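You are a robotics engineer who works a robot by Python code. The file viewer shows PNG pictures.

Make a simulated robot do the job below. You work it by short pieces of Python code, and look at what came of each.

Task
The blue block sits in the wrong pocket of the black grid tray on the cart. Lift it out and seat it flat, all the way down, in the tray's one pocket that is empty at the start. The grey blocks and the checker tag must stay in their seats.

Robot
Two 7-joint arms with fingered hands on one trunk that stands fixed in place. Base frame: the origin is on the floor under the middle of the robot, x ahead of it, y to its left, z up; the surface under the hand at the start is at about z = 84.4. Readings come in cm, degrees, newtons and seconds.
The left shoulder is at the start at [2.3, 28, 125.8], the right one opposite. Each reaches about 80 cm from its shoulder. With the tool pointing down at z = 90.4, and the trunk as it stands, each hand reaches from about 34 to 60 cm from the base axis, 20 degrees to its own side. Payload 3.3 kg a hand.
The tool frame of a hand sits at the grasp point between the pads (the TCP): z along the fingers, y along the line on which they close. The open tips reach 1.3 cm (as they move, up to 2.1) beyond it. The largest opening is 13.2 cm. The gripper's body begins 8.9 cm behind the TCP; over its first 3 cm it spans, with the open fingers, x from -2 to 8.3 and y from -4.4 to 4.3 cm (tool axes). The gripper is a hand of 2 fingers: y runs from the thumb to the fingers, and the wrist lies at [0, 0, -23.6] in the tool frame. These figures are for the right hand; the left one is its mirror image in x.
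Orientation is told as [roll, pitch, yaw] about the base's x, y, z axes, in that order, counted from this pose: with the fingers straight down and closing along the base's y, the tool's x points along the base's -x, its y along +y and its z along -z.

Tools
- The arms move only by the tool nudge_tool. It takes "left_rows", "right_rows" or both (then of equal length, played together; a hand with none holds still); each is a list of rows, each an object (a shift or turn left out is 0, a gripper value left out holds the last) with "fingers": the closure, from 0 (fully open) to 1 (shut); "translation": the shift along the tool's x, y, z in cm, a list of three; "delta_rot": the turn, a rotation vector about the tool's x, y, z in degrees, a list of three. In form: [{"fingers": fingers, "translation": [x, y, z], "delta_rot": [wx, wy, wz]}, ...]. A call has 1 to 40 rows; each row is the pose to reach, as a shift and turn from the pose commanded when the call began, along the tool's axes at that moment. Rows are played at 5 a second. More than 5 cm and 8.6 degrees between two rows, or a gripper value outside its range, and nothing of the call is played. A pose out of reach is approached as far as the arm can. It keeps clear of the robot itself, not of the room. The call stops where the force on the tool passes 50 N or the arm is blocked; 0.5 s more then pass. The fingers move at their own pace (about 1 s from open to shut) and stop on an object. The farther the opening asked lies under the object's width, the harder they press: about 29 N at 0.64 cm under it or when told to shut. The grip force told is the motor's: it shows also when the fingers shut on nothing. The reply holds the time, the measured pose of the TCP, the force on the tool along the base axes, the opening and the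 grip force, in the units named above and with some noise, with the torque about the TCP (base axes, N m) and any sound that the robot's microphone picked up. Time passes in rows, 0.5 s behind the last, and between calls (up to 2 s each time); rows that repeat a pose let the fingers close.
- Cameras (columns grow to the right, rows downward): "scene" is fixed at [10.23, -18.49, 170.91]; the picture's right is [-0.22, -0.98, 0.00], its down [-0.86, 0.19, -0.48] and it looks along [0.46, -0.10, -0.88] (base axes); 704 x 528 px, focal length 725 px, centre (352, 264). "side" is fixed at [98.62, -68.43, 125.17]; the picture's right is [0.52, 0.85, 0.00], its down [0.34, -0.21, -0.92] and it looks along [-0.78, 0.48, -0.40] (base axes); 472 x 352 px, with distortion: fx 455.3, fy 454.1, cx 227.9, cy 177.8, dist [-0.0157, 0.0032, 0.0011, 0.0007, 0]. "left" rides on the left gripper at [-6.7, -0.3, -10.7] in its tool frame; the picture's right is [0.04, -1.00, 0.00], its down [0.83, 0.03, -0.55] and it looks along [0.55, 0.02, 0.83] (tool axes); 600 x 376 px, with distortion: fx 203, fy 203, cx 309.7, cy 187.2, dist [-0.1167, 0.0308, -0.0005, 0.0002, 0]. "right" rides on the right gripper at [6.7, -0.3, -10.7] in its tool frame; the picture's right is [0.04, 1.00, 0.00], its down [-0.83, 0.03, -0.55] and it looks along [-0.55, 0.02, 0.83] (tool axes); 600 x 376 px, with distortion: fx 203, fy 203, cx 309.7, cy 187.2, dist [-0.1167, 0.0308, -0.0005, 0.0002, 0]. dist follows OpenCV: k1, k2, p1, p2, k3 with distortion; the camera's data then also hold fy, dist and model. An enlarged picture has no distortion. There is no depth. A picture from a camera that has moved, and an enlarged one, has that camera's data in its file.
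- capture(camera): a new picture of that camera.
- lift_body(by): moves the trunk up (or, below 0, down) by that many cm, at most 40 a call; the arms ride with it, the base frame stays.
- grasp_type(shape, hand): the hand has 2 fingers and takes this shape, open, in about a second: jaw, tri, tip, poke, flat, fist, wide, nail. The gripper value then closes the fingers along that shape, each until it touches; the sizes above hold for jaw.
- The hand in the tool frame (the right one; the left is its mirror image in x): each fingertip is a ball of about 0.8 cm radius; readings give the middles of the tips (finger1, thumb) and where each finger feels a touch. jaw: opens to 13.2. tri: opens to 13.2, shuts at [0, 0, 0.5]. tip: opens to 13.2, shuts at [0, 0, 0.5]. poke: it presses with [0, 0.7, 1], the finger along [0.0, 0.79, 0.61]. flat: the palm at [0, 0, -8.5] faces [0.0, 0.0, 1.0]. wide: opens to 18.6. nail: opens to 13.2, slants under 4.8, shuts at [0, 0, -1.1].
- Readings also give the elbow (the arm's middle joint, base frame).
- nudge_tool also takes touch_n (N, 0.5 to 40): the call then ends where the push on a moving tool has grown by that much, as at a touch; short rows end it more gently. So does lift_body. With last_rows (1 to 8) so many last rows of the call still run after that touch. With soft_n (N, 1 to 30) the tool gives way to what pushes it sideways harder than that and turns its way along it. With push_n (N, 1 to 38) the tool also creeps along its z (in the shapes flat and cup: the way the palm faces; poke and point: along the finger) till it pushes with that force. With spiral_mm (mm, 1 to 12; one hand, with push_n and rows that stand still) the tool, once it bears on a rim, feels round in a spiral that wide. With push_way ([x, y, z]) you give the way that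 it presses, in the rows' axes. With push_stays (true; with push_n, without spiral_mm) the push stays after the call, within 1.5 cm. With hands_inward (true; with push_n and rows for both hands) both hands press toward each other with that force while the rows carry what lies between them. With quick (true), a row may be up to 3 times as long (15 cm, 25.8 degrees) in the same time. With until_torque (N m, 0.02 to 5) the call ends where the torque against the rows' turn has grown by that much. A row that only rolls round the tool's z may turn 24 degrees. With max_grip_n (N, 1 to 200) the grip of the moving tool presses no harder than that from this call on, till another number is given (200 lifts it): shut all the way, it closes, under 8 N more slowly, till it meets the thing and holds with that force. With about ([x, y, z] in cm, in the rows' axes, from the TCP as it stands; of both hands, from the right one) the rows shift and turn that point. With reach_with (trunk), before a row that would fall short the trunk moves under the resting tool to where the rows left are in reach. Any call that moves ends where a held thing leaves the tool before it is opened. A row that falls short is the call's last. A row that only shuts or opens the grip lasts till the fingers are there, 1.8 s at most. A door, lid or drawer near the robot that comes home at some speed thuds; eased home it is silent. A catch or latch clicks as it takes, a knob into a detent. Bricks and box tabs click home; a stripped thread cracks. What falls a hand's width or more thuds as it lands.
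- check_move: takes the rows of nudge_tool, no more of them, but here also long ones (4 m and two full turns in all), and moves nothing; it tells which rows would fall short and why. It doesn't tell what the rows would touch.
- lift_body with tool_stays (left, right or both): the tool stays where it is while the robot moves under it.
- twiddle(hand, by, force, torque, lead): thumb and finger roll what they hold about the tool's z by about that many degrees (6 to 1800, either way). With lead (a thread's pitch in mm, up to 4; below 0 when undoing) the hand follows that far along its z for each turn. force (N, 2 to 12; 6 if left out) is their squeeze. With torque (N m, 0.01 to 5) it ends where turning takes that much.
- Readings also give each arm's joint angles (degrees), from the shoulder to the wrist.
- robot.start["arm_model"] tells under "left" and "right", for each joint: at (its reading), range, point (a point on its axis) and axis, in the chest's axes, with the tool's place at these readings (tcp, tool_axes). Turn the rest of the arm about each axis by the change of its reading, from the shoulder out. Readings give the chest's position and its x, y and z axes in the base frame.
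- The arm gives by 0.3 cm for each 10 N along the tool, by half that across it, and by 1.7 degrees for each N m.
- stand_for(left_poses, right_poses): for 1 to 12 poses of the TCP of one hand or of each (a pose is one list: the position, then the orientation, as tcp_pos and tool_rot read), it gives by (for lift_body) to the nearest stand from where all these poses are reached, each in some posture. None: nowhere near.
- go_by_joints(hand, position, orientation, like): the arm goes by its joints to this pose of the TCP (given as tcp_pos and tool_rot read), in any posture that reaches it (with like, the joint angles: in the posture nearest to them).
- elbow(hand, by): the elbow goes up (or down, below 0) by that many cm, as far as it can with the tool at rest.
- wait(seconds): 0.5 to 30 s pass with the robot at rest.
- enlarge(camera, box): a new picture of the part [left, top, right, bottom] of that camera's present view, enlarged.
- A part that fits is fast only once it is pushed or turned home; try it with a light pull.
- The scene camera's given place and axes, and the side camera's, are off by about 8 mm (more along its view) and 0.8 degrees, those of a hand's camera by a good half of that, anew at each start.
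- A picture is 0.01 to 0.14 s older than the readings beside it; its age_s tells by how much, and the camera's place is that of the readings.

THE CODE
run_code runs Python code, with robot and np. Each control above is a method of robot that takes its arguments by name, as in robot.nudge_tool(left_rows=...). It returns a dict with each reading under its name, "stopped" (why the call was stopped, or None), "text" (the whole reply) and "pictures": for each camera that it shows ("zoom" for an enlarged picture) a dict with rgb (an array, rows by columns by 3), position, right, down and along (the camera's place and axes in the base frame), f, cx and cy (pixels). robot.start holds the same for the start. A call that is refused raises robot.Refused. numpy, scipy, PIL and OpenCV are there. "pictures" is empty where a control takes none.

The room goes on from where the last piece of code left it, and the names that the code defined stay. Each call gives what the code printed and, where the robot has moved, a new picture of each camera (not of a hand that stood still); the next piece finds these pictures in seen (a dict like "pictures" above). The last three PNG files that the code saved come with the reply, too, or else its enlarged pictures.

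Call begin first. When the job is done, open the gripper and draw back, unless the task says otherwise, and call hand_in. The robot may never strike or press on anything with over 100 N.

Request:
begin()

```text
The code runs in /workdir/runs/start0.
time_s: 0.0
left_tcp_pos: [28.31, -2.83, 105.65]
left_tool_rot: [0.1, 0.1, 0.0]
left_ft_force: [0.7, 0.0, -0.6]
left_moment: [-0.01, -0.01, 0.01]
left_grip_width: 13.18
left_grip_force: 0.1
left_shape: jaw
left_fingertips: [[-0.06, 7.39, 0.5], [0.02, -7.49, 0.47]]
left_joint angles: [114.3, -14.5, -89.8, 90.4, -83.7, 22.6, -73.8]
left_elbow: [27.52, 18.07, 137.0]
right_tcp_pos: [33.26, -44.76, 107.05]
right_tool_rot: [0.0, 0.1, 0.0]
right_ft_force: [-0.2, -0.4, 0.5]
right_moment: [-0.05, -0.02, 0.02]
right_grip_width: 13.17
right_grip_force: 0.1
right_shape: jaw
right_fingertips: [[0.01, 7.49, 0.54], [0.07, -7.4, 0.45]]
right_joint angles: [-23.6, 130.4, 20.0, 110.7, -66.2, 29.8, 42.9]
right_elbow: [12.7, -49.7, 142.56]
trunk travel left (down, up): [-53.9, 22.1]
chest position: [0.7, -0.28, 125.77]
chest axes: [[0.9999, 0.0004, -0.0153], [-0.0004, 1.0, 0.0023], [0.0153, -0.0023, 0.9999]]
at 0 s; pictures: scene, right, left, side
```

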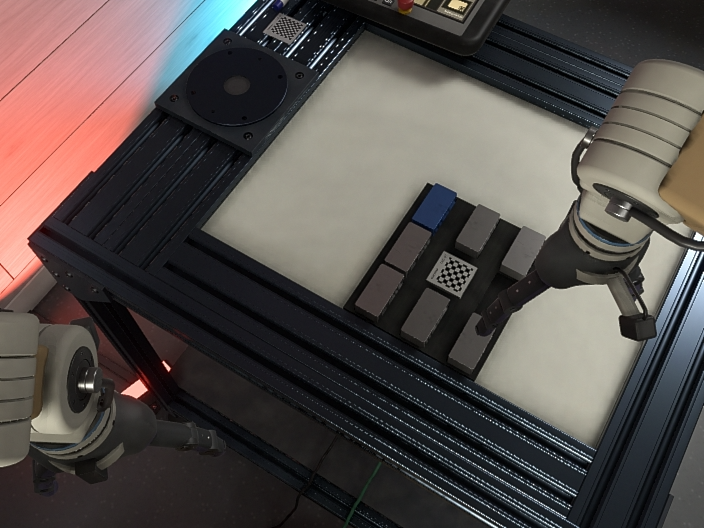

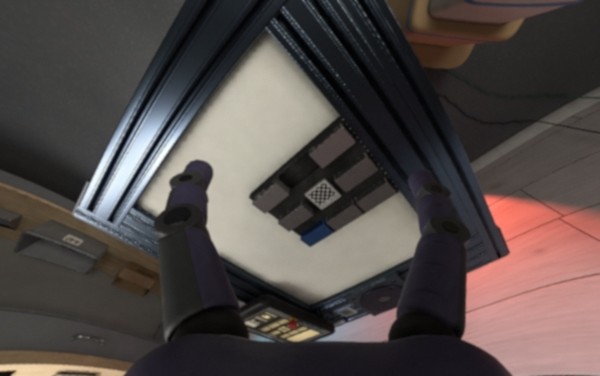

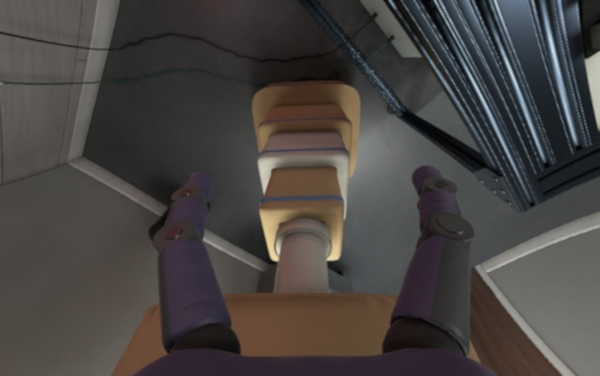

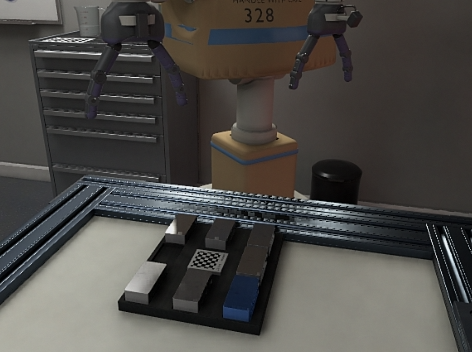

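```python
from PIL import Image
import json
def save(p,name): Image.fromarray(p['rgb']).save(name)
for k,v in robot.start['pictures'].items():
    print(k,{a:b for a,b in v.items() if a!='rgb'})
r=robot.enlarge(camera='scene',box=[330,165,570,390]); zs=r['pictures']['zoom']; save(zs,'zs.png')
print({a:b for a,b in zs.items() if a!='rgb'}, zs['rgb'].shape)
r=robot.enlarge(camera='side',box=[105,200,295,345]); zd=r['pictures']['zoom']; save(zd,'zd.png')
print({a:b for a,b in zd.items() if a!='rgb'}, zd['rgb'].shape)
r=robot.enlarge(camera='right',box=[235,105,415,260]); zr=r['pictures']['zoom']; save(zr,'zr.png')
print({a:b for a,b in zr.items() if a!='rgb'}, zr['rgb'].shape)
print(robot.start['arm_model']['right'])
```

```text
scene {'position': array([ 10.23, -18.49, 170.91]), 'right': array([-0.2202, -0.9754,  0.    ]), 'down': array([-0.8575,  0.1936, -0.4766]), 'along': array([ 0.4649, -0.105 , -0.8791]), 'f': 725.3, 'cx': 352.0, 'cy': 264.0, 'age_s': 0.051}
right {'position': array([ 26.61, -45.06, 117.75]), 'right': array([-0.0414,  0.9992,  0.0015]), 'down': array([0.833 , 0.0337, 0.5523]), 'along': array([ 0.5517,  0.024 , -0.8337]), 'f': 203.0, 'cx': 309.7, 'cy': 187.2, 'fy': 203.0, 'dist': array([-0.1167,  0.0308, -0.0005,  0.0002,  0.    ]), 'model': 'radial', 'age_s': 0.038}
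left {'position': array([ 34.84,  -3.26, 116.28]), 'right': array([-0.0411, -0.9992, -0.0018]), 'down': array([-0.8317,  0.0332,  0.5542]), 'along': array([-0.5537,  0.0243, -0.8324]), 'f': 203.0, 'cx': 309.7, 'cy': 187.2, 'fy': 203.0, 'dist': array([-0.1167,  0.0308, -0.0005,  0.0002,  0.    ]), 'model': 'radial', 'age_s': 0.04}
side {'position': array([ 98.62, -68.43, 125.17]), 'right': array([0.5232, 0.8522, 0.    ]), 'down': array([ 0.3411, -0.2094, -0.9164]), 'along': array([-0.781 ,  0.4795, -0.4002]), 'f': 455.3, 'cx': 227.9, 'cy': 177.8, 'fy': 454.1, 'dist': array([-0.0157,  0.0032,  0.0011,  0.0007,  0.    ]), 'model': 'radial', 'age_s': 0.043}
{'position': array([ 10.23, -18.49, 170.91]), 'right': array([-0.2202, -0.9754,  0.    ]), 'down': array([-0.8575,  0.1936, -0.4766]), 'along': array([ 0.4649, -0.105 , -0.8791]), 'f': 1702.1, 'cx': 122.0, 'cy': 232.3, 'age_s': 0.051} (528, 704, 3)
{'position': array([ 98.62, -68.43, 125.17]), 'right': array([0.5232, 0.8522, 0.    ]), 'down': array([ 0.3411, -0.2094, -0.9164]), 'along': array([-0.781 ,  0.4795, -0.4002]), 'f': 1095.7, 'cx': 303.5, 'cy': -53.7, 'age_s': 0.043} (351, 472, 3)
{'position': array([ 26.61, -45.06, 117.75]), 'right': array([-0.0414,  0.9992,  0.0015]), 'down': array([0.833 , 0.0337, 0.5523]), 'along': array([ 0.5517,  0.024 , -0.8337]), 'f': 470.1, 'cx': 261.4, 'cy': 199.8, 'age_s': 0.038} (377, 600, 3)
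{'at': [-23.6, 130.37, 19.97, 110.71, -66.25, 29.8, 42.95], 'range': [[-66.0, 170.0], [-23.0, 147.0], [-147.0, 147.0], [2.0, 144.0], [-84.0, 84.0], [-115.0, 115.0], [-172.0, 172.0]], 'point': [[1.6, -21.12, 0.14], [1.6, -27.73, 0.16], [3.85, -34.37, 5.36], [11.83, -49.25, 17.13], [29.57, -41.63, 11.9], [32.07, -44.23, 5.81], [32.17, -44.25, 0.31]], 'axis': [[0.0, -1.0, 0.0023], [-0.9176, 0.001, 0.3974], [0.2574, -0.7605, 0.5961], [-0.0288, 0.6106, 0.7914], [0.5823, -0.6333, 0.5098], [0.732, 0.6812, 0.01], [0.0175, -0.004, -0.9998]], 'slides': [False, False, False, False, False, False, False], 'tcp': [32.49, -44.32, -17.82], 'tool_axes': [[-0.9998, 0.0002, -0.0175], [0.0003, 1.0, -0.004], [0.0175, -0.004, -0.9998]]}
at 0 s; pictures: zs.png, zd.png, zr.png
```

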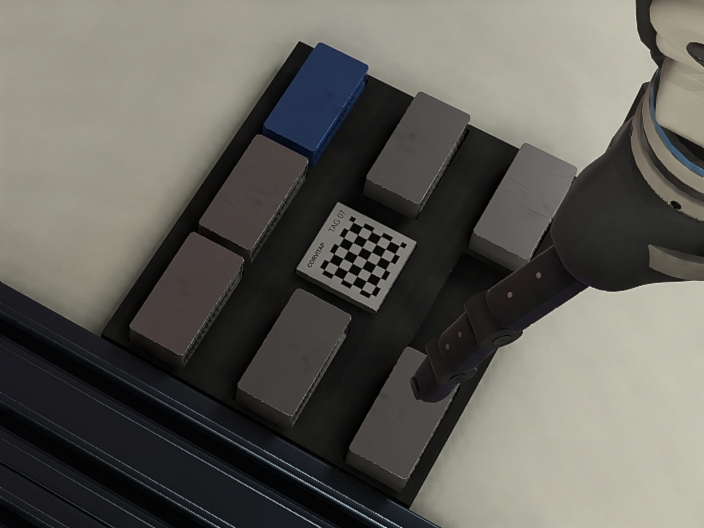

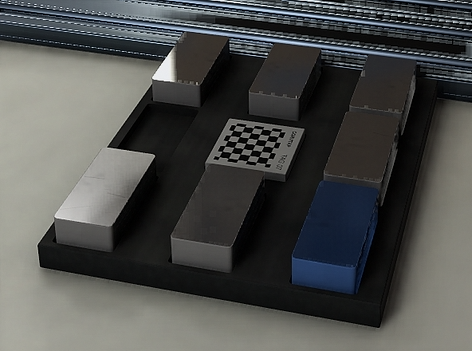

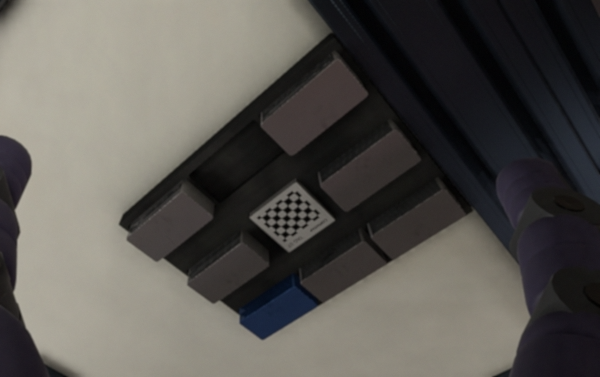

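```python
import cv2
np.set_printoptions(precision=2,suppress=True,linewidth=160)
def ray(c,u,v):
    fy=c.get('fy',c['f'])
    if 'dist' in c:
        K=np.array([[c['f'],0,c['cx']],[0,fy,c['cy']],[0,0,1.]])
        x,y=cv2.undistortPointsIter(np.array([[[u,v]]],float),K,np.array(c['dist']),None,None,(3,100,1e-9))[0,0]
    else: x=(u-c['cx'])/c['f']; y=(v-c['cy'])/fy
    d=x*np.array(c['right'])+y*np.array(c['down'])+np.array(c['along'])
    return np.array(c['position'],float),d/np.linalg.norm(d)
def onz(c,u,v,z):
    o,d=ray(c,u,v); return o+d*(z-o[2])/d[2]
def tri(obs):
    A=np.zeros((3,3));b=np.zeros(3);R=[]
    for c,u,v in obs:
        o,d=ray(c,u,v);M=np.eye(3)-np.outer(d,d);A+=M;b+=M@o;R.append((o,M))
    p=np.linalg.solve(A,b); return p,np.array([np.linalg.norm(M@(p-o)) for o,M in R])
def proj(c,P):
    P=np.atleast_2d(P)-np.array(c['position']); z=P@c['along']; x=P@c['right']/z;y=P@c['down']/z
    if 'dist' in c:
        k1,k2,p1,p2,k3=c['dist'];r2=x*x+y*y;s=1+k1*r2+k2*r2*r2+k3*r2**3
        x,y=x*s+2*p1*x*y+p2*(r2+2*x*x),y*s+p1*(r2+2*y*y)+2*p2*x*y
    return np.stack([x*c['f']+c['cx'],y*c.get('fy',c['f'])+c['cy']],1)
pts={'b_far_l':[(320,42),(357,266),(262,340)],'b_far_r':[(369,65),(292,256),(239,321)],'b_near_r':[(314,153),(323,180),(295,284)],'b_near_l':[(263,126),(379,189),(320,303)],
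'tag_farl':[(338,201),(286,174),(290,253)],'tag_farr':[(417,241),(204,162),(249,217)],'tag_nr':[(376,310),(229,119),(295,180)],'tag_nl':[(296,269),(303,130),(336,220)],
'g_farr_fr':[(578,168),(53,215),(126,238)],'g_nr_nr':[(404,484),(186,31),(337,57)]}
for k,v in pts.items():
    print(k,*tri([(c,*p) for c,p in zip([zs,zd,zr],v)]), *tri([(c,*p) for c,p in zip([zs,zd],v)]))
```

```text
b_far_l [ 62.88 -43.02  88.27] [0.97 0.4  0.79] [ 63.12 -42.84  88.79] [0.57 0.57]
b_far_r [ 60.54 -45.33  88.25] [1.08 0.45 0.85] [ 60.9  -45.21  88.86] [0.63 0.63]
b_near_r [ 55.69 -40.53  88.15] [0.92 0.35 0.79] [ 56.02 -40.41  88.68] [0.5 0.5]
b_near_l [ 58.01 -38.17  88.1 ] [0.98 0.41 0.77] [ 58.33 -38.12  88.66] [0.57 0.57]
tag_farl [ 52.91 -41.23  87.22] [0.89 0.36 0.69] [ 53.26 -41.16  87.68] [0.52 0.52]
tag_farr [ 49.37 -44.8   87.26] [0.98 0.34 0.79] [ 49.84 -44.72  87.76] [0.53 0.53]
tag_nr [ 45.83 -41.33  87.17] [0.96 0.28 0.83] [ 46.32 -41.25  87.65] [0.48 0.48]
tag_nl [ 49.32 -37.79  87.12] [0.9  0.39 0.64] [ 49.68 -37.76  87.54] [0.56 0.56]
g_farr_fr [ 51.13 -54.62  88.47] [1.08 0.35 0.91] [ 51.74 -54.52  89.05] [0.52 0.52]
g_nr_nr [ 35.76 -39.53  88.47] [0.75 0.15 0.7 ] [ 36.17 -39.4   88.77] [0.35 0.35]
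at 0 s; pictures: none, as the robot has not moved
```

```python
for yaw in (-45,135):
  for poses in ([[59.3,-41.8,87.5,0,0,yaw]],[[59.3,-41.8,87.5,0,0,yaw],[59.3,-41.8,95,0,0,yaw],[44.5,-46,87.5,0,0,yaw],[44.5,-46,97,0,0,yaw]]):
    try:
        r=robot.stand_for(right_poses=poses); print(yaw,r['text'])
    except Exception as e: print(e)
print(robot.start.keys())
```

```text
-45 by: None
-45 by: None
135 by: None
135 by: None
dict_keys(['stopped', 'text', 'time_s', 'left_tcp_pos', 'left_tool_rot', 'left_ft_force', 'left_moment', 'left_grip_width', 'left_grip_force', 'left_shape', 'left_fingertips', 'left_joint angles', 'left_elbow', 'right_tcp_pos', 'right_tool_rot', 'right_ft_force', 'right_moment', 'right_grip_width', 'right_grip_force', 'right_shape', 'right_fingertips', 'right_joint angles', 'right_elbow', 'trunk travel left (down, up)', 'chest position', 'chest axes', 'pictures', 'arm_model'])
at 0 s; pictures: scene, side
```

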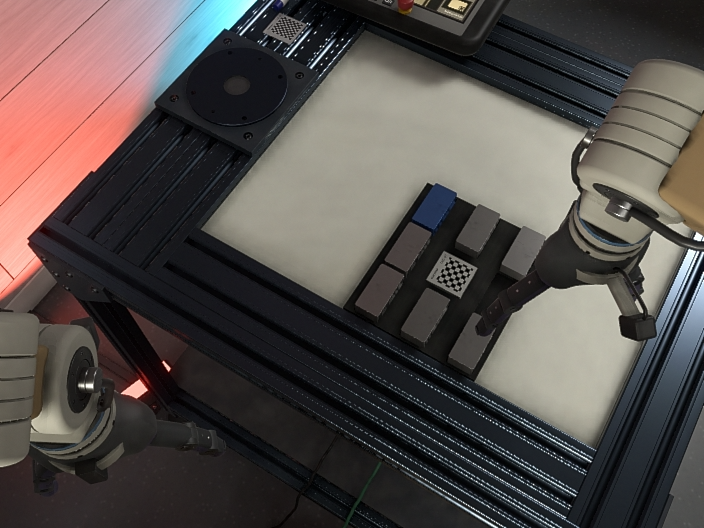

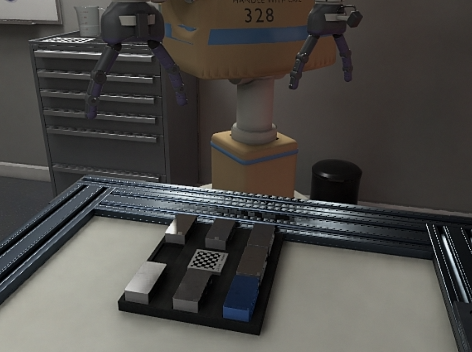

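```python
for pitch in (-5,-10,-15,-20,-25,-30,-35,-40):
  out=[]
  for poses in ([[59.3,-41.8,87.3,0,pitch,-45]],[[59.3,-41.8,87.3,0,pitch,-45],[59.3,-41.8,93,0,pitch,-45]],[[59.3,-41.8,87.3,0,pitch,-45],[59.3,-41.8,93,0,pitch,-45],[44.5,-46,87.3,0,pitch,-45],[44.5,-46,93,0,pitch,-45]]):
    r=robot.stand_for(right_poses=poses); out.append(r['text'])
  print(pitch,out)
for j in range(7): print({k:robot.start['arm_model']['right'][k][j] for k in ('at','range','point','axis')})
```

```text
-5 ['by: None', 'by: None', 'by: None']
-10 ['by: None', 'by: None', 'by: None']
-15 ['by: -20.0', 'by: -20.0', 'by: -20.0']
-20 ['by: -20.0', 'by: -20.0', 'by: -20.0']
-25 ['by: -20.0', 'by: -20.0', 'by: -20.0']
-30 ['by: -20.0', 'by: -20.0', 'by: -20.0']
-35 ['by: -20.0', 'by: -20.0', 'by: -20.0']
-40 ['by: -20.0', 'by: -20.0', 'by: -20.0']
{'at': -23.6, 'range': [-66.0, 170.0], 'point': [1.6, -21.12, 0.14], 'axis': [0.0, -1.0, 0.0023]}
{'at': 130.37, 'range': [-23.0, 147.0], 'point': [1.6, -27.73, 0.16], 'axis': [-0.9176, 0.001, 0.3974]}
{'at': 19.97, 'range': [-147.0, 147.0], 'point': [3.85, -34.37, 5.36], 'axis': [0.2574, -0.7605, 0.5961]}
{'at': 110.71, 'range': [2.0, 144.0], 'point': [11.83, -49.25, 17.13], 'axis': [-0.0288, 0.6106, 0.7914]}
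{'at': -66.25, 'range': [-84.0, 84.0], 'point': [29.57, -41.63, 11.9], 'axis': [0.5823, -0.6333, 0.5098]}
{'at': 29.8, 'range': [-115.0, 115.0], 'point': [32.07, -44.23, 5.81], 'axis': [0.732, 0.6812, 0.01]}
{'at': 42.95, 'range': [-172.0, 172.0], 'point': [32.17, -44.25, 0.31], 'axis': [0.0175, -0.004, -0.9998]}
at 0 s; pictures: scene, side
```

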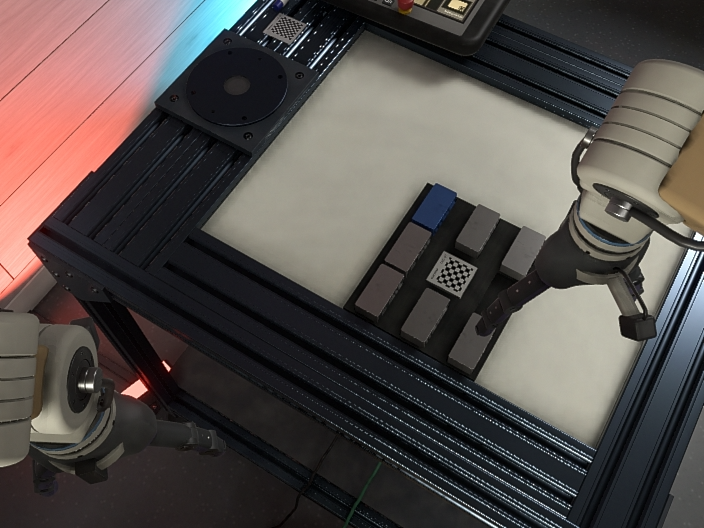

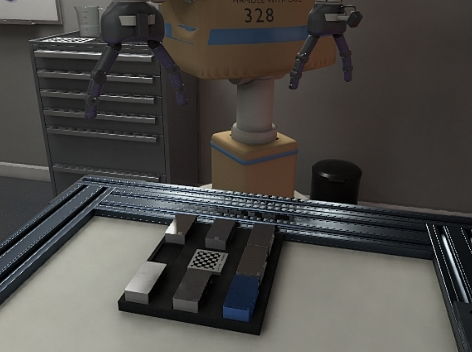

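```python
sc=robot.start['pictures']['scene']
for p in [(28,240),(250,365),(510,528),(200,232),(595,448)]: print(p,onz(sc,*p,86))
from scipy.spatial.transform import Rotation as Ro
R0=np.diag([-1.,1,-1])
def Rm(rpy): return Ro.from_euler('xyz',rpy,degrees=True).as_matrix()@R0
def show(r,keys=('stopped','right_tcp_pos','right_tool_rot','right_ft_force','right_moment','right_grip_width','right_grip_force','right_joint angles','right_elbow')):
    print(' | '.join(f"{k.replace('right_','')}={r.get(k)}" for k in keys))
last=robot.lift_body(by=-8,tool_stays='both'); print(last['text'])
```

```text
(28, 240) [68.42 13.41 86.  ]
(250, 365) [ 44.04 -13.18  86.  ]
(510, 528) [ 18.69 -38.42  86.  ]
(200, 232) [64.54 -9.5  86.  ]
(595, 448) [ 24.97 -50.98  86.  ]
time_s: 1.0
left_tcp_pos: [28.34, -2.84, 105.7]
left_tool_rot: [0.2, 0.1, 0.1]
left_ft_force: [-0.1, 0.3, 0.0]
left_moment: [-0.04, -0.01, -0.02]
left_grip_width: 13.18
left_grip_force: 0.0
left_shape: jaw
left_fingertips: [[-0.06, 7.39, 0.5], [0.02, -7.49, 0.47]]
left_joint angles: [118.2, -14.3, -89.2, 89.5, -83.8, 26.4, -74.5]
left_elbow: [26.59, 18.2, 136.41]
left hand out of reach, approached as far as the arm can: row 1
right_tcp_pos: [33.28, -44.76, 107.1]
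right_tool_rot: [0.1, 0.1, 0.0]
right_ft_force: [0.7, 0.1, -0.5]
right_moment: [0.04, 0.03, -0.03]
right_grip_width: 13.17
right_grip_force: 0.1
right_shape: jaw
right_fingertips: [[0.01, 7.49, 0.54], [0.07, -7.4, 0.45]]
right_joint angles: [-21.0, 131.7, 20.4, 109.4, -68.5, 33.0, 41.5]
right_elbow: [12.55, -48.93, 141.4]
trunk travel left (down, up): [-51.8, 24.3]
chest position: [0.64, -0.28, 123.81]
chest axes: [[0.9998, 0.0, -0.0187], [0.0, 1.0, 0.0023], [0.0187, -0.0023, 0.9998]]
at 1 s; pictures: scene, side
```

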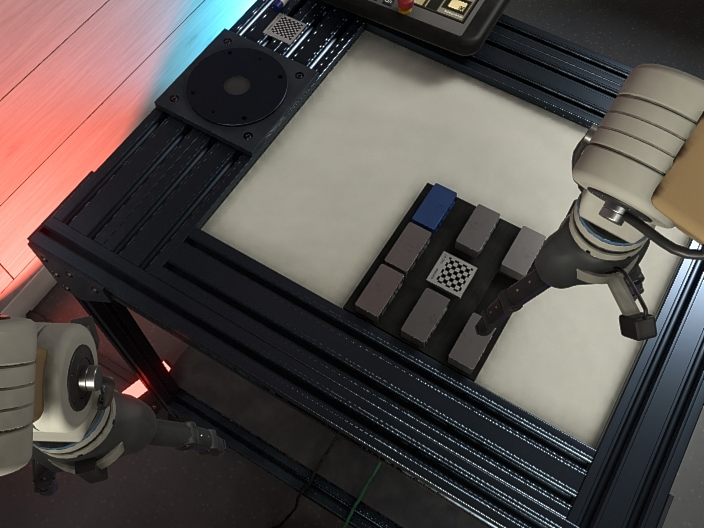

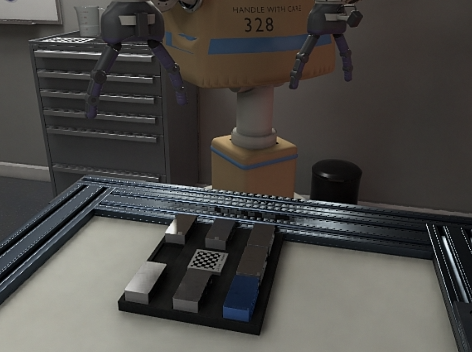

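```python
def pose(r=None):
    r=r or last
    return np.array(r['right_tcp_pos'],float),Rm(r['right_tool_rot'])
def rows_to(p,rpy,step=2.5,astep=5,frm=None,fingers=None,hold=0):
    p0,Ra=frm or pose()
    Rb=Rm(rpy) if np.shape(rpy)==(3,) else rpy
    t=Ra.T@(np.array(p,float)-p0); w=Ro.from_matrix(Ra.T@Rb).as_rotvec(degrees=True)
    n=int(max(1,np.ceil(np.linalg.norm(t)/step),np.ceil(np.linalg.norm(w)/astep)))
    rows=[]
    for s in list(np.arange(1,n+1)/n)+[1]*hold:
        d={'translation':[float(a) for a in t*s],'delta_rot':[float(a) for a in w*s]}
        if fingers is not None: d['fingers']=fingers
        rows.append(d)
    return rows
def go(p,rpy,step=2.5,astep=5,fingers=None,hold=0,**kw):
    global last
    last=robot.nudge_tool(right_rows=rows_to(p,rpy,step,astep,fingers=fingers,hold=hold),**kw)
    show(last)
    for l in last['text'].split('\n'):
        if not l.startswith(('left_','right_','time_s','trunk tr','chest')): print('  >>',l)
    return last
print(robot.check_move(right_rows=rows_to([45,-45,102],[0,0,-45]))['text'])
```

```text
every row is in reach
right fingertips at the last pose, as now bent (base frame): [[50.0, -39.7, 101.6], [39.6, -50.2, 101.6]]
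at 1 s; pictures: scene, side
```

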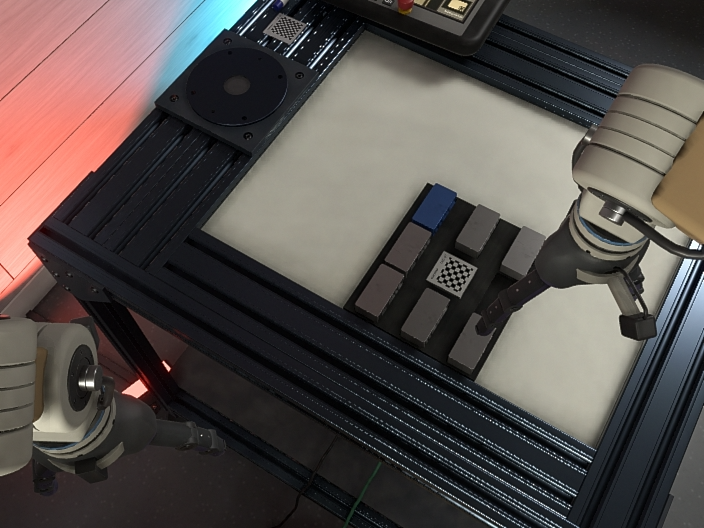

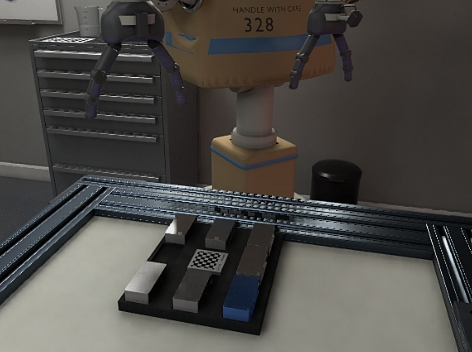

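```python
go([46,-41,101],[0,0,-45],hold=2)
print(last['text'])
```

```text
stopped=None | tcp_pos=[45.7, -40.79, 101.16] | tool_rot=[0.0, -0.1, -44.8] | ft_force=[0.2, -1.0, 0.3] | moment=[-0.02, 0.0, 0.02] | grip_width=13.17 | grip_force=0.1 | joint angles=[-53.9, 146.3, 36.9, 77.4, -64.9, 34.3, 82.7] | elbow=[24.26, -42.93, 136.3]
  >> right joints allow a turn about the tool's z of: [100.0, -250.0]
time_s: 4.4
left_tcp_pos: [28.33, -2.84, 105.66]
left_tool_rot: [0.2, 0.1, 0.0]
left_ft_force: [-0.4, 0.7, 0.4]
left_mean force: [-0.02, -0.11, 0.05]
left_moment: [0.01, 0.03, 0.0]
left_grip_width: 13.18
left_grip_force: 0.1
left_shape: jaw
left_fingertips: [[-0.06, 7.39, 0.5], [0.02, -7.49, 0.47]]
left_joint angles: [118.6, -14.4, -88.9, 89.4, -84.0, 26.7, -74.5]
left_elbow: [26.75, 18.15, 136.31]
right_tcp_pos: [45.7, -40.79, 101.16]
right_tool_rot: [0.0, -0.1, -44.8]
right_ft_force: [0.2, -1.0, 0.3]
right_mean force: [0.09, -0.06, -0.03]
right_moment: [-0.02, 0.0, 0.02]
right_grip_width: 13.17
right_grip_force: 0.1
right_shape: jaw
right_fingertips: [[0.01, 7.49, 0.54], [0.07, -7.4, 0.45]]
right_joint angles: [-53.9, 146.3, 36.9, 77.4, -64.9, 34.3, 82.7]
right_elbow: [24.26, -42.93, 136.3]
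right joints allow a turn about the tool's z of: [100.0, -250.0]
trunk travel left (down, up): [-51.8, 24.3]
chest position: [0.69, -0.32, 123.46]
chest axes: [[0.9998, 0.0, -0.0199], [0.0, 1.0, 0.0019], [0.0199, -0.0019, 0.9998]]
at 4 s; pictures: scene, right, side
```

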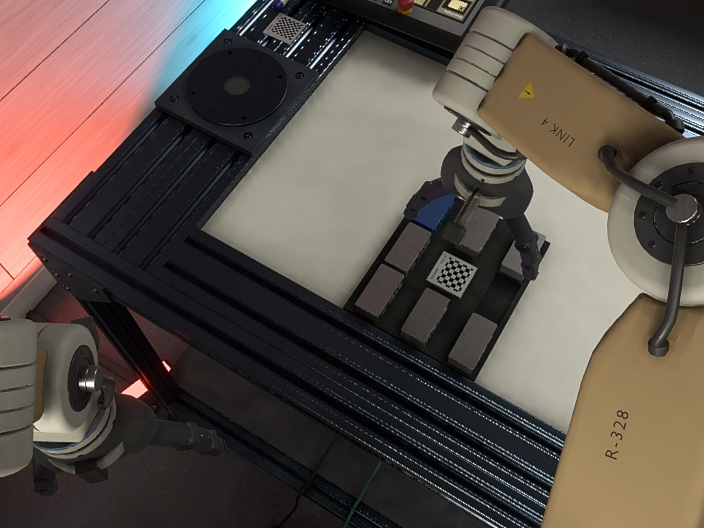

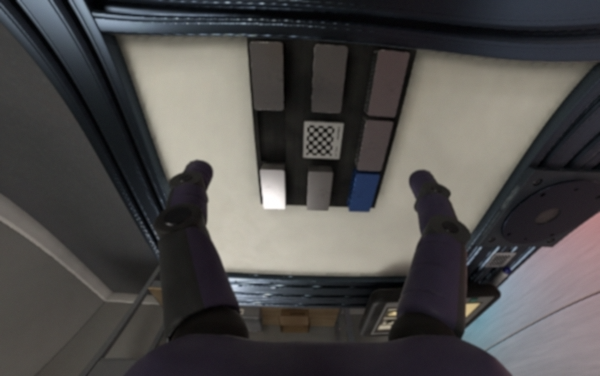

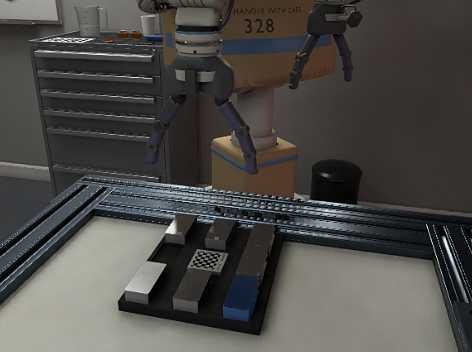

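```python
V={}
def zoom(cam,box,name,gain=None):
    r=robot.enlarge(camera=cam,box=[int(b) for b in box]); p=r['pictures']['zoom']; p['tcp']=pose(r) if 'right_tcp_pos' in r else pose()
    V[name]=p
    im=p['rgb']
    if gain: im=(255*(im/255.)**gain).astype(np.uint8)
    Image.fromarray(im).save(name+'.png'); return p
p=zoom('right',[235,30,425,220],'a0',0.6)
p=zoom('right',[240,100,350,180],'a1',0.5)
p=zoom('right',[290,130,400,220],'a2',0.6)
print({a:b for a,b in p.items() if a!='rgb'})
```

```text
{'position': array([ 40.86, -36.28, 111.86]), 'right': array([0.68, 0.74, 0.  ]), 'down': array([ 0.61, -0.56,  0.55]), 'along': array([ 0.41, -0.37, -0.83]), 'f': 824.8, 'cx': 150.9, 'cy': 239.7, 'age_s': 0.043, 'tcp': (array([ 45.7 , -40.79, 101.16]), array([[-0.71,  0.7 ,  0.  ],
       [ 0.7 ,  0.71, -0.  ],
       [-0.  ,  0.  , -1.  ]]))}
at 4 s; pictures: a0.png, a1.png, a2.png
```

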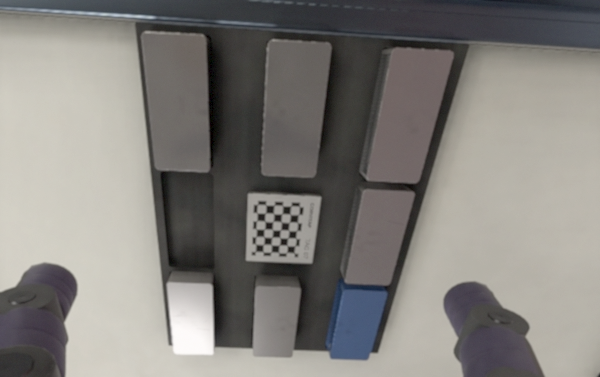

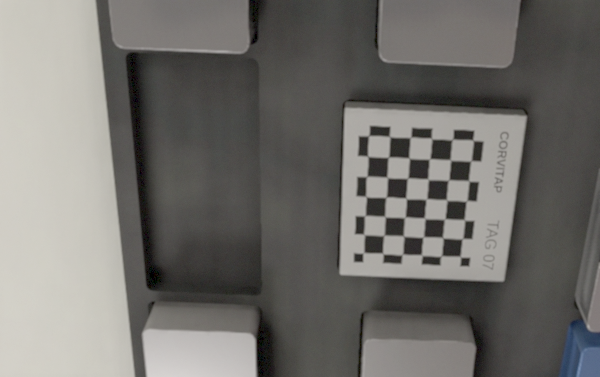

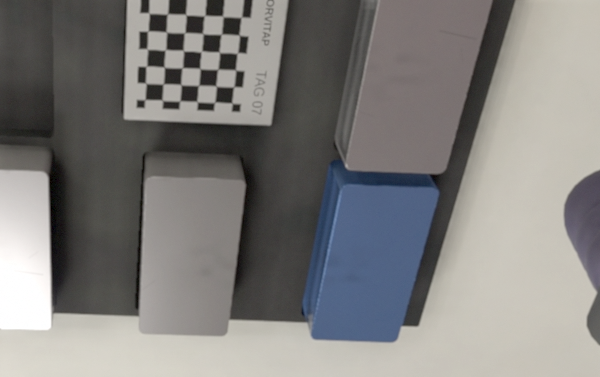

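```python
last=robot.lift_body(by=-9,tool_stays='right'); print(last['text'])
```

```text
time_s: 6.0
left_tcp_pos: [28.22, -2.99, 99.64]
left_tool_rot: [0.2, 0.1, 0.1]
left_ft_force: [-0.1, -0.7, 1.0]
left_moment: [-0.03, 0.03, -0.03]
left_grip_width: 13.18
left_grip_force: 0.0
left_shape: jaw
left_fingertips: [[-0.06, 7.39, 0.5], [0.02, -7.49, 0.47]]
left_joint angles: [119.3, -14.4, -89.0, 90.4, -83.5, 26.5, -73.3]
left_elbow: [26.89, 17.95, 130.57]
right_tcp_pos: [45.67, -40.76, 101.19]
right_tool_rot: [0.0, -0.1, -44.8]
right_ft_force: [0.2, -0.3, 0.3]
right_moment: [-0.01, 0.01, -0.02]
right_grip_width: 13.17
right_grip_force: 0.1
right_shape: jaw
right_fingertips: [[0.01, 7.49, 0.54], [0.07, -7.4, 0.45]]
right_joint angles: [-52.0, 146.1, 48.8, 69.3, -83.4, 33.7, 71.3]
right_elbow: [24.14, -42.59, 131.17]
right hand out of reach, approached as far as the arm can: row 1
trunk travel left (down, up): [-45.7, 30.4]
chest position: [1.05, -0.31, 117.85]
chest axes: [[0.9994, 0.0001, -0.0341], [0.0, 1.0, 0.0019], [0.0341, -0.0019, 0.9994]]
at 6 s; pictures: scene, left, side
```

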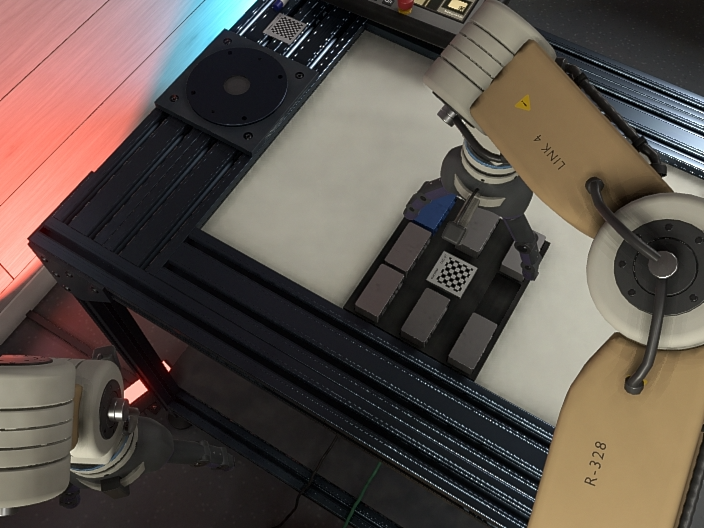

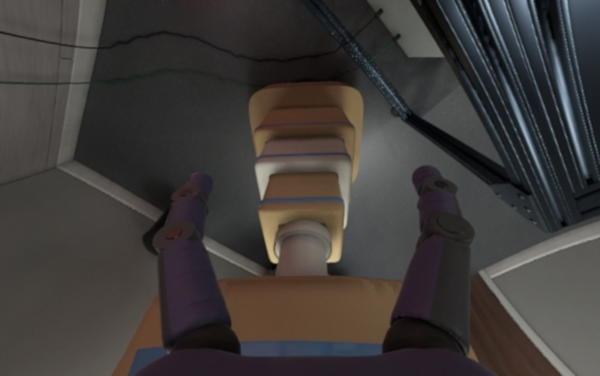

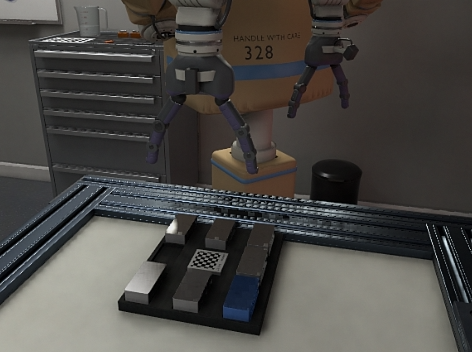

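```python
from scipy.optimize import least_squares
am=robot.start['arm_model']['right']
qa=np.array(am['at']);rng=np.array(am['range']);PT=np.array(am['point']);AX=np.array(am['axis']);AX=AX/np.linalg.norm(AX,axis=1)[:,None]
def fk(q,chest):
    cp,cR=chest
    R=np.eye(3);t=np.zeros(3);js=[]
    for j in range(7):
        js.append(R@PT[j]+t)
        Rj=Ro.from_rotvec(AX[j]*(q[j]-qa[j]),degrees=True).as_matrix(); tj=PT[j]-Rj@PT[j]
        t=R@tj+t;R=R@Rj
    p=R@np.array(am['tcp'])+t; Rt=R@np.array(am['tool_axes']).T
    return cp+cR@p,cR@Rt,cp+np.array(js)@cR.T
def chest(r): return np.array(r['chest position']),np.array(r['chest axes']).T
p,R,js=fk(last['right_joint angles'],chest(last)); print(p,pose()[0],Ro.from_matrix(R.T@pose()[1]).as_rotvec(degrees=True),js[3])
def ik(p,rpy,ch,q0,w=0.02):
    Rt=Rm(rpy);mid=rng.mean(1);hw=(rng[:,1]-rng[:,0])/2
    def f(q):
        a,b,_=fk(q,ch)
        return np.r_[a-p,Ro.from_matrix(Rt.T@b).as_rotvec(degrees=True)*0.5,w*((q-mid)/hw)**3]
    s=least_squares(f,np.clip(q0,rng[:,0]+1,rng[:,1]-1),bounds=(rng[:,0],rng[:,1]),max_nfev=150)
    return s.x,np.linalg.norm(s.fun[:6]),fk(s.x,ch)[2][3]
q0=np.array(last['right_joint angles'])
ch=chest(last)
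for dz in (0,-6,-12):
  c2=(ch[0]+[0,0,dz],ch[1])
  for pitch in (-15,-20,-25,-30):
    for P in ([59.3,-41.8,87.3],[59.3,-41.8,93],[44.5,-46,93],[44.5,-46,87.3]):
        q,e,el=ik(np.array(P),[0,pitch,-45],c2,q0); print(dz,pitch,P,q.round(),round(e,2),el.round())
```

```text
[ 45.35 -40.55 101.65] [ 45.67 -40.76 101.19] [0.1  0.26 0.08] [ 24.21 -42.51 131.38]
0 -15 [59.3, -41.8, 87.3] [-66. 147.  38.  72. -48.  12.  86.] 6.15 [ 27. -42. 125.]
0 -15 [59.3, -41.8, 93] [-66. 147.  50.  65. -62.  12.  78.] 5.03 [ 27. -42. 126.]
0 -15 [44.5, -46, 93] [-48. 137.  31.  97. -58.  10.  91.] 0.0 [ 21. -47. 131.]
0 -15 [44.5, -46, 87.3] [-57. 137.  30.  95. -52.   4.  92.] 0.0 [ 23. -47. 128.]
0 -20 [59.3, -41.8, 87.3] [-66. 147.  39.  75. -48.   6.  88.] 5.68 [ 27. -42. 125.]
0 -20 [59.3, -41.8, 93] [-66. 147.  51.  68. -62.   6.  80.] 4.38 [ 27. -42. 126.]
0 -20 [44.5, -46, 93] [-47. 137.  31. 102. -59.   3.  95.] 0.0 [ 21. -47. 131.]
0 -20 [44.5, -46, 87.3] [-57. 137.  31. 100. -53.  -4.  96.] 0.0 [ 23. -47. 128.]
0 -25 [59.3, -41.8, 87.3] [-66. 147.  39.  78. -49.   0.  89.] 5.39 [ 27. -42. 125.]
0 -25 [59.3, -41.8, 93] [-66. 147.  51.  72. -61.   0.  83.] 3.89 [ 27. -42. 126.]
0 -25 [44.5, -46, 93] [-47. 137.  32. 107. -60.  -5.  99.] 0.0 [ 21. -47. 131.]
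0 -25 [44.5, -46, 87.3] [-57. 137.  31. 105. -54. -11. 100.] 0.0 [ 23. -47. 127.]
0 -30 [59.3, -41.8, 87.3] [-66. 147.  39.  81. -49.  -6.  91.] 5.28 [ 27. -42. 125.]
0 -30 [59.3, -41.8, 93] [-66. 147.  51.  76. -61.  -6.  86.] 3.59 [ 27. -42. 126.]
0 -30 [44.5, -46, 93] [-48. 138.  32. 111. -61. -12. 104.] 0.0 [ 21. -47. 131.]
0 -30 [44.5, -46, 87.3] [-59. 138.  32. 108. -56. -19. 104.] 0.0 [ 24. -46. 127.]
-6 -15 [59.3, -41.8, 87.3] [-66. 147.  51.  65. -62.  12.  78.] 5.0 [ 27. -42. 120.]
-6 -15 [59.3, -41.8, 93] [-66. 147.  64.  58. -76.   8.  69.] 4.91 [ 27. -42. 121.]
-6 -15 [44.5, -46, 93] [-39. 140.  30.  95. -63.  18.  88.] 0.0 [ 20. -46. 128.]
-6 -15 [44.5, -46, 87.3] [-47. 137.  31.  97. -58.  11.  91.] 0.0 [ 21. -47. 125.]
-6 -20 [59.3, -41.8, 87.3] [-66. 147.  51.  68. -62.   6.  80.] 4.34 [ 27. -42. 120.]
-6 -20 [59.3, -41.8, 93] [-66. 147.  65.  62. -75.   3.  72.] 4.07 [ 27. -42. 121.]
-6 -20 [44.5, -46, 93] [-38. 139.  31. 101. -64.  10.  93.] 0.0 [ 19. -46. 128.]
-6 -20 [44.5, -46, 87.3] [-47. 137.  31. 102. -59.   3.  95.] 0.0 [ 21. -47. 125.]
-6 -25 [59.3, -41.8, 87.3] [-66. 147.  51.  72. -62.   0.  83.] 3.84 [ 27. -42. 120.]
-6 -25 [59.3, -41.8, 93] [-66. 147.  65.  65. -75.  -2.  75.] 3.37 [ 27. -42. 121.]
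-6 -25 [44.5, -46, 93] [-38. 138.  31. 107. -64.   3.  97.] 0.0 [ 19. -46. 128.]
-6 -25 [44.5, -46, 87.3] [-47. 137.  32. 107. -60.  -5.  99.] 0.0 [ 21. -47. 125.]
-6 -30 [59.3, -41.8, 87.3] [-66. 147.  51.  75. -62.  -6.  85.] 3.53 [ 27. -42. 120.]
-6 -30 [59.3, -41.8, 93] [-66. 147.  64.  69. -74.  -8.  78.] 2.85 [ 27. -42. 121.]
-6 -30 [44.5, -46, 93] [-38. 139.  32. 112. -65.  -4. 102.] 0.0 [ 19. -46. 128.]
-6 -30 [44.5, -46, 87.3] [-48. 138.  32. 111. -62. -12. 104.] 0.0 [ 21. -47. 125.]
-12 -15 [59.3, -41.8, 87.3] [-66. 147.  65.  58. -77.   7.  68.] 4.93 [ 27. -42. 115.]
-12 -15 [59.3, -41.8, 93] [-63. 147.  72.  55. -84.   5.  64.] 5.78 [ 26. -42. 116.]
-12 -15 [44.5, -46, 93] [-32. 144.  29.  91. -67.  27.  84.] 0.0 [ 18. -44. 125.]
-12 -15 [44.5, -46, 87.3] [-39. 140.  30.  95. -63.  18.  88.] 0.0 [ 20. -46. 122.]
-12 -20 [59.3, -41.8, 87.3] [-66. 147.  66.  61. -76.   2.  71.] 4.08 [ 27. -42. 115.]
-12 -20 [59.3, -41.8, 93] [-64. 147.  74.  57. -84.  -1.  66.] 4.8 [ 27. -42. 116.]
-12 -20 [44.5, -46, 93] [-31. 142.  30.  97. -67.  19.  89.] 0.0 [ 18. -45. 125.]
-12 -20 [44.5, -46, 87.3] [-38. 139.  31. 101. -64.  11.  93.] 0.0 [ 19. -46. 122.]
-12 -25 [59.3, -41.8, 87.3] [-66. 147.  65.  65. -75.  -3.  74.] 3.37 [ 27. -42. 115.]
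-12 -25 [59.3, -41.8, 93] [-64. 147.  75.  60. -84.  -6.  69.] 3.94 [ 27. -42. 116.]
-12 -25 [44.5, -46, 93] [-30. 141.  31. 103. -68.  12.  94.] 0.0 [ 17. -45. 125.]
-12 -25 [44.5, -46, 87.3] [-38. 139.  31. 106. -64.   4.  97.] 0.0 [ 19. -46. 122.]
-12 -30 [59.3, -41.8, 87.3] [-66. 147.  65.  69. -75.  -8.  78.] 2.84 [ 27. -42. 115.]
-12 -30 [59.3, -41.8, 93] [-65. 147.  76.  64. -84. -11.  72.] 3.2 [ 27. -42. 115.]
-12 -30 [44.5, -46, 93] [-30. 141.  32. 109. -69.   6.  99.] 0.0 [ 17. -45. 125.]
-12 -30 [44.5, -46, 87.3] [-38. 139.  32. 111. -66.  -3. 102.] 0.0 [ 19. -46. 122.]
at 6 s; pictures: none, as the robot has not moved
```

```python
import time
rs=np.random.RandomState(0)
t0=time.time()
for dz in (0,-11):
  c2=(ch[0]+[0,0,dz],ch[1])
  for pitch in (-15,-25):
    sols=[]
    for i in range(14):
        q,e,el=ik(np.array([59.3,-41.8,88.5]),[0,pitch,-45],c2,rs.uniform(rng[:,0],rng[:,1]))
        if e<1.5 and not any(np.abs(q-s).max()<12 for s in sols):
            sols.append(q); print(dz,pitch,q.round(),round(e,2),el.round())
print(time.time()-t0)
```

```text
0 -15 [ 75.  18. -11.  23. -53. -80.  -5.] 0.0 [ 30. -37. 113.]
0 -15 [102.   4. 144.  38.  37.  44. 159.] 0.0 [ 32. -32. 121.]
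0 -15 [ 68.  16.  -1.  36. -41. -90. -18.] 0.0 [ 29. -36. 109.]
0 -15 [  96.   10. -147.   21.  -59.   39.   71.] 0.39 [ 32. -32. 118.]
0 -15 [  73.    5.   -2.   26.   51.  -82. -100.] 0.0 [ 31. -30. 111.]
0 -15 [  93.   11.  130.   10.   62.   43. -172.] 0.56 [ 31. -36. 117.]
0 -25 [105. -10. 134.  60.  31.  25. 158.] 0.0 [ 31. -25. 123.]
0 -25 [ 57.  16.  -4.  57. -40. -93. -14.] 0.0 [ 27. -36. 104.]
0 -25 [ 63.  19. -10.  47. -61. -86.   8.] 0.0 [ 28. -37. 107.]
0 -25 [  94.   22. -102.   38.  -72.  -12.   61.] 0.0 [ 31. -36. 118.]
-11 -15 [ 110.   10. -147.   25.  -70.   42.   64.] 1.25 [ 31. -32. 114.]
-11 -15 [115.   5. 147.  39.  40.  56. 158.] 0.0 [ 30. -32. 116.]
-11 -25 [  67.   12.    5.   59.  -43. -109.  -19.] 0.0 [ 30. -34.  98.]
-11 -25 [  64.   15.  -12.   66.    5. -108.  -54.] 0.0 [ 29. -35.  96.]
-11 -25 [118. -10. 133.  61.  38.  35. 157.] 0.0 [ 30. -25. 118.]
-11 -25 [  65.   13.   -1.   64.  -23. -108.  -35.] 0.0 [ 29. -35.  97.]
-11 -25 [ 113.   17. -130.   43.  -73.   15.   70.] 0.0 [ 30. -35. 116.]
14.636239290237427
at 6 s; pictures: none, as the robot has not moved
```

```python
seeds={'A':[105,-5,134,55,31,25,155],'B':[94,22,-102,38,-72,-12,61],'C':[63,19,-10,47,-61,-86,8],'D':[73,5,-2,26,51,-82,-100],'E':[90,20,80,45,70,-10,-140]}
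path=[[59.3,-41.8,87.3],[59.3,-41.8,93],[52,-44,93],[44.5,-46,93],[44.5,-46,87.3]]
for dz in (0,-6):
  c2=(ch[0]+[0,0,dz],ch[1])
  for pitch in (-20,):
    for k,s in seeds.items():
        q=np.array(s,float); print(dz,pitch,k)
        for P in path:
            q,e,el=ik(np.array(P),[0,pitch,-45],c2,q,w=0.1); print('    ',q.round(),round(e,2),el.round(),'margin',np.minimum(q-rng[:,0],rng[:,1]-q).min().round())
```

```text
0 -20 A
     [102.  -4. 136.  49.  36.  32. 160.] 0.0 [ 32. -28. 121.] margin 11.0
     [110.  -4. 136.  52.  39.  36. 159.] 0.0 [ 31. -28. 125.] margin 11.0
     [117. -12. 130.  83.  40.  19. 148.] 0.0 [ 30. -24. 129.] margin 11.0
     [123. -14. 129. 104.  39.   8. 134.] 0.0 [ 28. -23. 131.] margin 9.0
     [114. -13. 130. 102.  37.   1. 137.] 0.0 [ 30. -23. 127.] margin 10.0
0 -20 B
     [  95.   14. -128.   27.  -65.   17.   66.] 0.0 [ 31. -33. 118.] margin 19.0
     [ 103.   14. -132.   31.  -69.   21.   66.] 0.0 [ 31. -33. 122.] margin 15.0
     [ 114.   37. -124.   75.  -71.    2.   81.] 0.0 [ 26. -44. 126.] margin 13.0
     [ 122.   51. -128.   99.  -74.   -4.   90.] 0.0 [ 21. -49. 127.] margin 10.0
     [ 109.   53. -121.   97.  -71.  -12.   88.] 0.0 [ 22. -50. 122.] margin 13.0
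0 -20 C
     [ 65.  18.  -7.  41. -52. -86.  -4.] 0.0 [ 29. -37. 108.] margin 29.0
     [ 67.  15.   3.  46. -51. -98.  -9.] 0.0 [ 29. -36. 109.] margin 17.0
     [  46.   17.   -1.   86.    4. -115.  -58.] 0.0 [ 24. -37. 100.] margin 0.0
     [  31.   17.   11.  105.    0. -115.  -62.] 3.48 [ 18. -37.  95.] margin 0.0
     [  27.   18.    8.  104.    6. -114.  -63.] 0.0 [ 17. -37.  94.] margin 1.0
0 -20 D
     [ 59.   9. -11.  49.  37. -91. -82.] 0.0 [ 28. -32. 105.] margin 24.0
     [  63.   12.  -16.   53.   35. -101.  -79.] 0.0 [ 29. -34. 107.] margin 14.0
     [  46.   17.   -1.   86.    4. -115.  -58.] 0.0 [ 24. -37. 100.] margin 0.0
     [  31.   17.   11.  105.    0. -115.  -62.] 3.48 [ 18. -37.  95.] margin 0.0
     [  27.   18.    8.  104.    6. -114.  -63.] 0.0 [ 17. -37.  94.] margin 1.0
0 -20 E
     [  91.    1.   98.   20.   67.   14. -160.] 0.0 [ 32. -31. 117.] margin 12.0
     [  98.    1.  100.   22.   72.   18. -163.] 0.0 [ 32. -31. 121.] margin 9.0
     [  89.  -12.   71.   54.   84.   -9. -172.] 2.5 [ 32. -25. 117.] margin 0.0
     [  86.  -14.   71.   62.   84.   -5. -172.] 8.26 [ 31. -23. 116.] margin 0.0
     [  67.  -17.   55.   74.   84.  -26. -172.] 6.24 [ 29. -22. 107.] margin 0.0
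-6 -20 A
     [110.  -4. 136.  52.  39.  36. 159.] 0.0 [ 31. -28. 119.] margin 11.0
     [117.  -3. 138.  51.  40.  43. 158.] 0.0 [ 30. -28. 122.] margin 9.0
     [124. -12. 129.  82.  43.  26. 147.] 0.0 [ 28. -24. 126.] margin 11.0
     [131. -15. 126. 104.  42.  17. 133.] 0.0 [ 26. -23. 129.] margin 8.0
     [123. -14. 129. 104.  39.   9. 134.] 0.0 [ 28. -23. 125.] margin 9.0
-6 -20 B
     [ 104.   14. -133.   31.  -69.   22.   67.] 0.0 [ 31. -33. 116.] margin 14.0
     [ 111.   11. -146.   32.  -67.   35.   69.] 0.0 [ 31. -32. 119.] margin 1.0
     [ 123.   34. -131.   74.  -73.   11.   80.] 0.0 [ 25. -42. 124.] margin 11.0
     [ 134.   48. -133.   99.  -76.    5.   89.] 0.0 [ 20. -48. 125.] margin 8.0
     [ 123.   51. -128.  100.  -74.   -3.   90.] 0.0 [ 21. -49. 121.] margin 10.0
-6 -20 C
     [ 67.  15.   3.  46. -51. -99. -10.] 0.0 [ 29. -36. 103.] margin 16.0
     [  68.   14.   -9.   58.    6. -108.  -58.] 0.0 [ 30. -35. 103.] margin 7.0
     [  54.   18.   -0.   80.    0. -115.  -57.] 2.96 [ 26. -37.  97.] margin 0.0
     [  36.   19.   11.  104.    0. -115.  -63.] 7.16 [ 20. -38.  91.] margin 0.0
     [  31.   17.   11.  105.    0. -115.  -62.] 3.67 [ 19. -37.  89.] margin 0.0
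-6 -20 D
     [  63.   13.  -16.   54.   34. -101.  -78.] 0.0 [ 29. -34. 101.] margin 14.0
     [  68.   14.   -9.   58.    6. -108.  -58.] 0.0 [ 30. -35. 103.] margin 7.0
     [  54.   18.   -0.   80.    0. -115.  -57.] 2.96 [ 26. -37.  97.] margin 0.0
     [  36.   19.   11.  104.    0. -115.  -63.] 7.16 [ 20. -38.  91.] margin 0.0
     [  31.   17.   11.  105.    0. -115.  -62.] 3.67 [ 19. -37.  89.] margin 0.0
-6 -20 E
     [  98.    1.  100.   23.   73.   19. -163.] 0.0 [ 32. -31. 115.] margin 9.0
     [ 107.    3.  115.   24.   72.   35. -170.] 0.0 [ 31. -32. 118.] margin 2.0
     [ 103.   -7.   86.   45.   84.    9. -172.] 3.25 [ 31. -27. 118.] margin 0.0
     [ 107.   -3.   96.   44.   84.   24. -172.] 8.95 [ 31. -29. 119.] margin 0.0
     [  87.  -14.   73.   61.   84.   -3. -172.] 8.33 [ 32. -24. 111.] margin 0.0
at 6 s; pictures: none, as the robot has not moved
```

```python
print(robot.check_move(right_rows=rows_to([44,-48,108],[0,-24,-45]))['text'])
qs,e,el=ik(np.array([44,-48,108]),[0,-24,-45],ch,q0,w=0.1); print(qs,e,el)
qB,e,el=ik(np.array([47,-48,106]),[0,-24,-45],ch,np.array([122,45,-128,90,-72,0,90.]),w=0.1); print(qB,e,el)
for s in np.linspace(0,1,11):
    p,R,js=fk(qs+(qB-qs)*s,ch); print(round(s,1),p,R[:,2],js[3])
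```

```text
every row is in reach
right fingertips at the last pose, as now bent (base frame): [[49.4, -42.9, 107.5], [38.9, -53.4, 107.5]]
[-24.96 141.73  27.19  98.67 -68.54  18.2   87.01] 0.0008122846584389509 [ 15.55 -45.05 137.9 ]
[ 141.44   41.89 -137.1    88.84  -77.52   11.1    81.17] 0.00045089514244115315 [ 19.09 -46.04 134.07]
0.0 [ 44. -48. 108.] [ 0.29 -0.29 -0.91] [ 15.55 -45.05 137.9 ]
0.1 [ 38.56 -57.73 109.54] [ 0.3  -0.29 -0.91] [  8.86 -49.41 136.89]
0.2 [ 33.22 -62.79 106.39] [ 0.3  -0.21 -0.93] [  3.73 -52.94 133.22]
0.3 [ 30.54 -63.06 100.5 ] [ 0.32 -0.07 -0.95] [  1.2  -55.47 127.96]
0.4 [ 31.1  -59.41  94.55] [ 0.32  0.1  -0.94] [  1.65 -56.9  122.57]
0.5 [ 33.86 -53.47  90.54] [ 0.3   0.25 -0.92] [  4.72 -57.21 118.49]
0.6 [ 37.3  -47.24  89.1 ] [ 0.25  0.33 -0.91] [  9.42 -56.48 116.8 ]
0.7 [ 40.47 -42.63  89.89] [ 0.19  0.31 -0.93] [ 14.42 -54.82 117.97]
0.8 [ 43.25 -41.02  92.63] [ 0.17  0.19 -0.97] [ 18.35 -52.42 121.8 ]
0.9 [ 45.68 -42.95  97.7 ] [ 0.21 -0.02 -0.98] [ 20.12 -49.43 127.54]
1.0 [ 47. -48. 106.] [ 0.29 -0.29 -0.91] [ 19.09 -46.04 134.07]
at 6 s; pictures: scene, side
```

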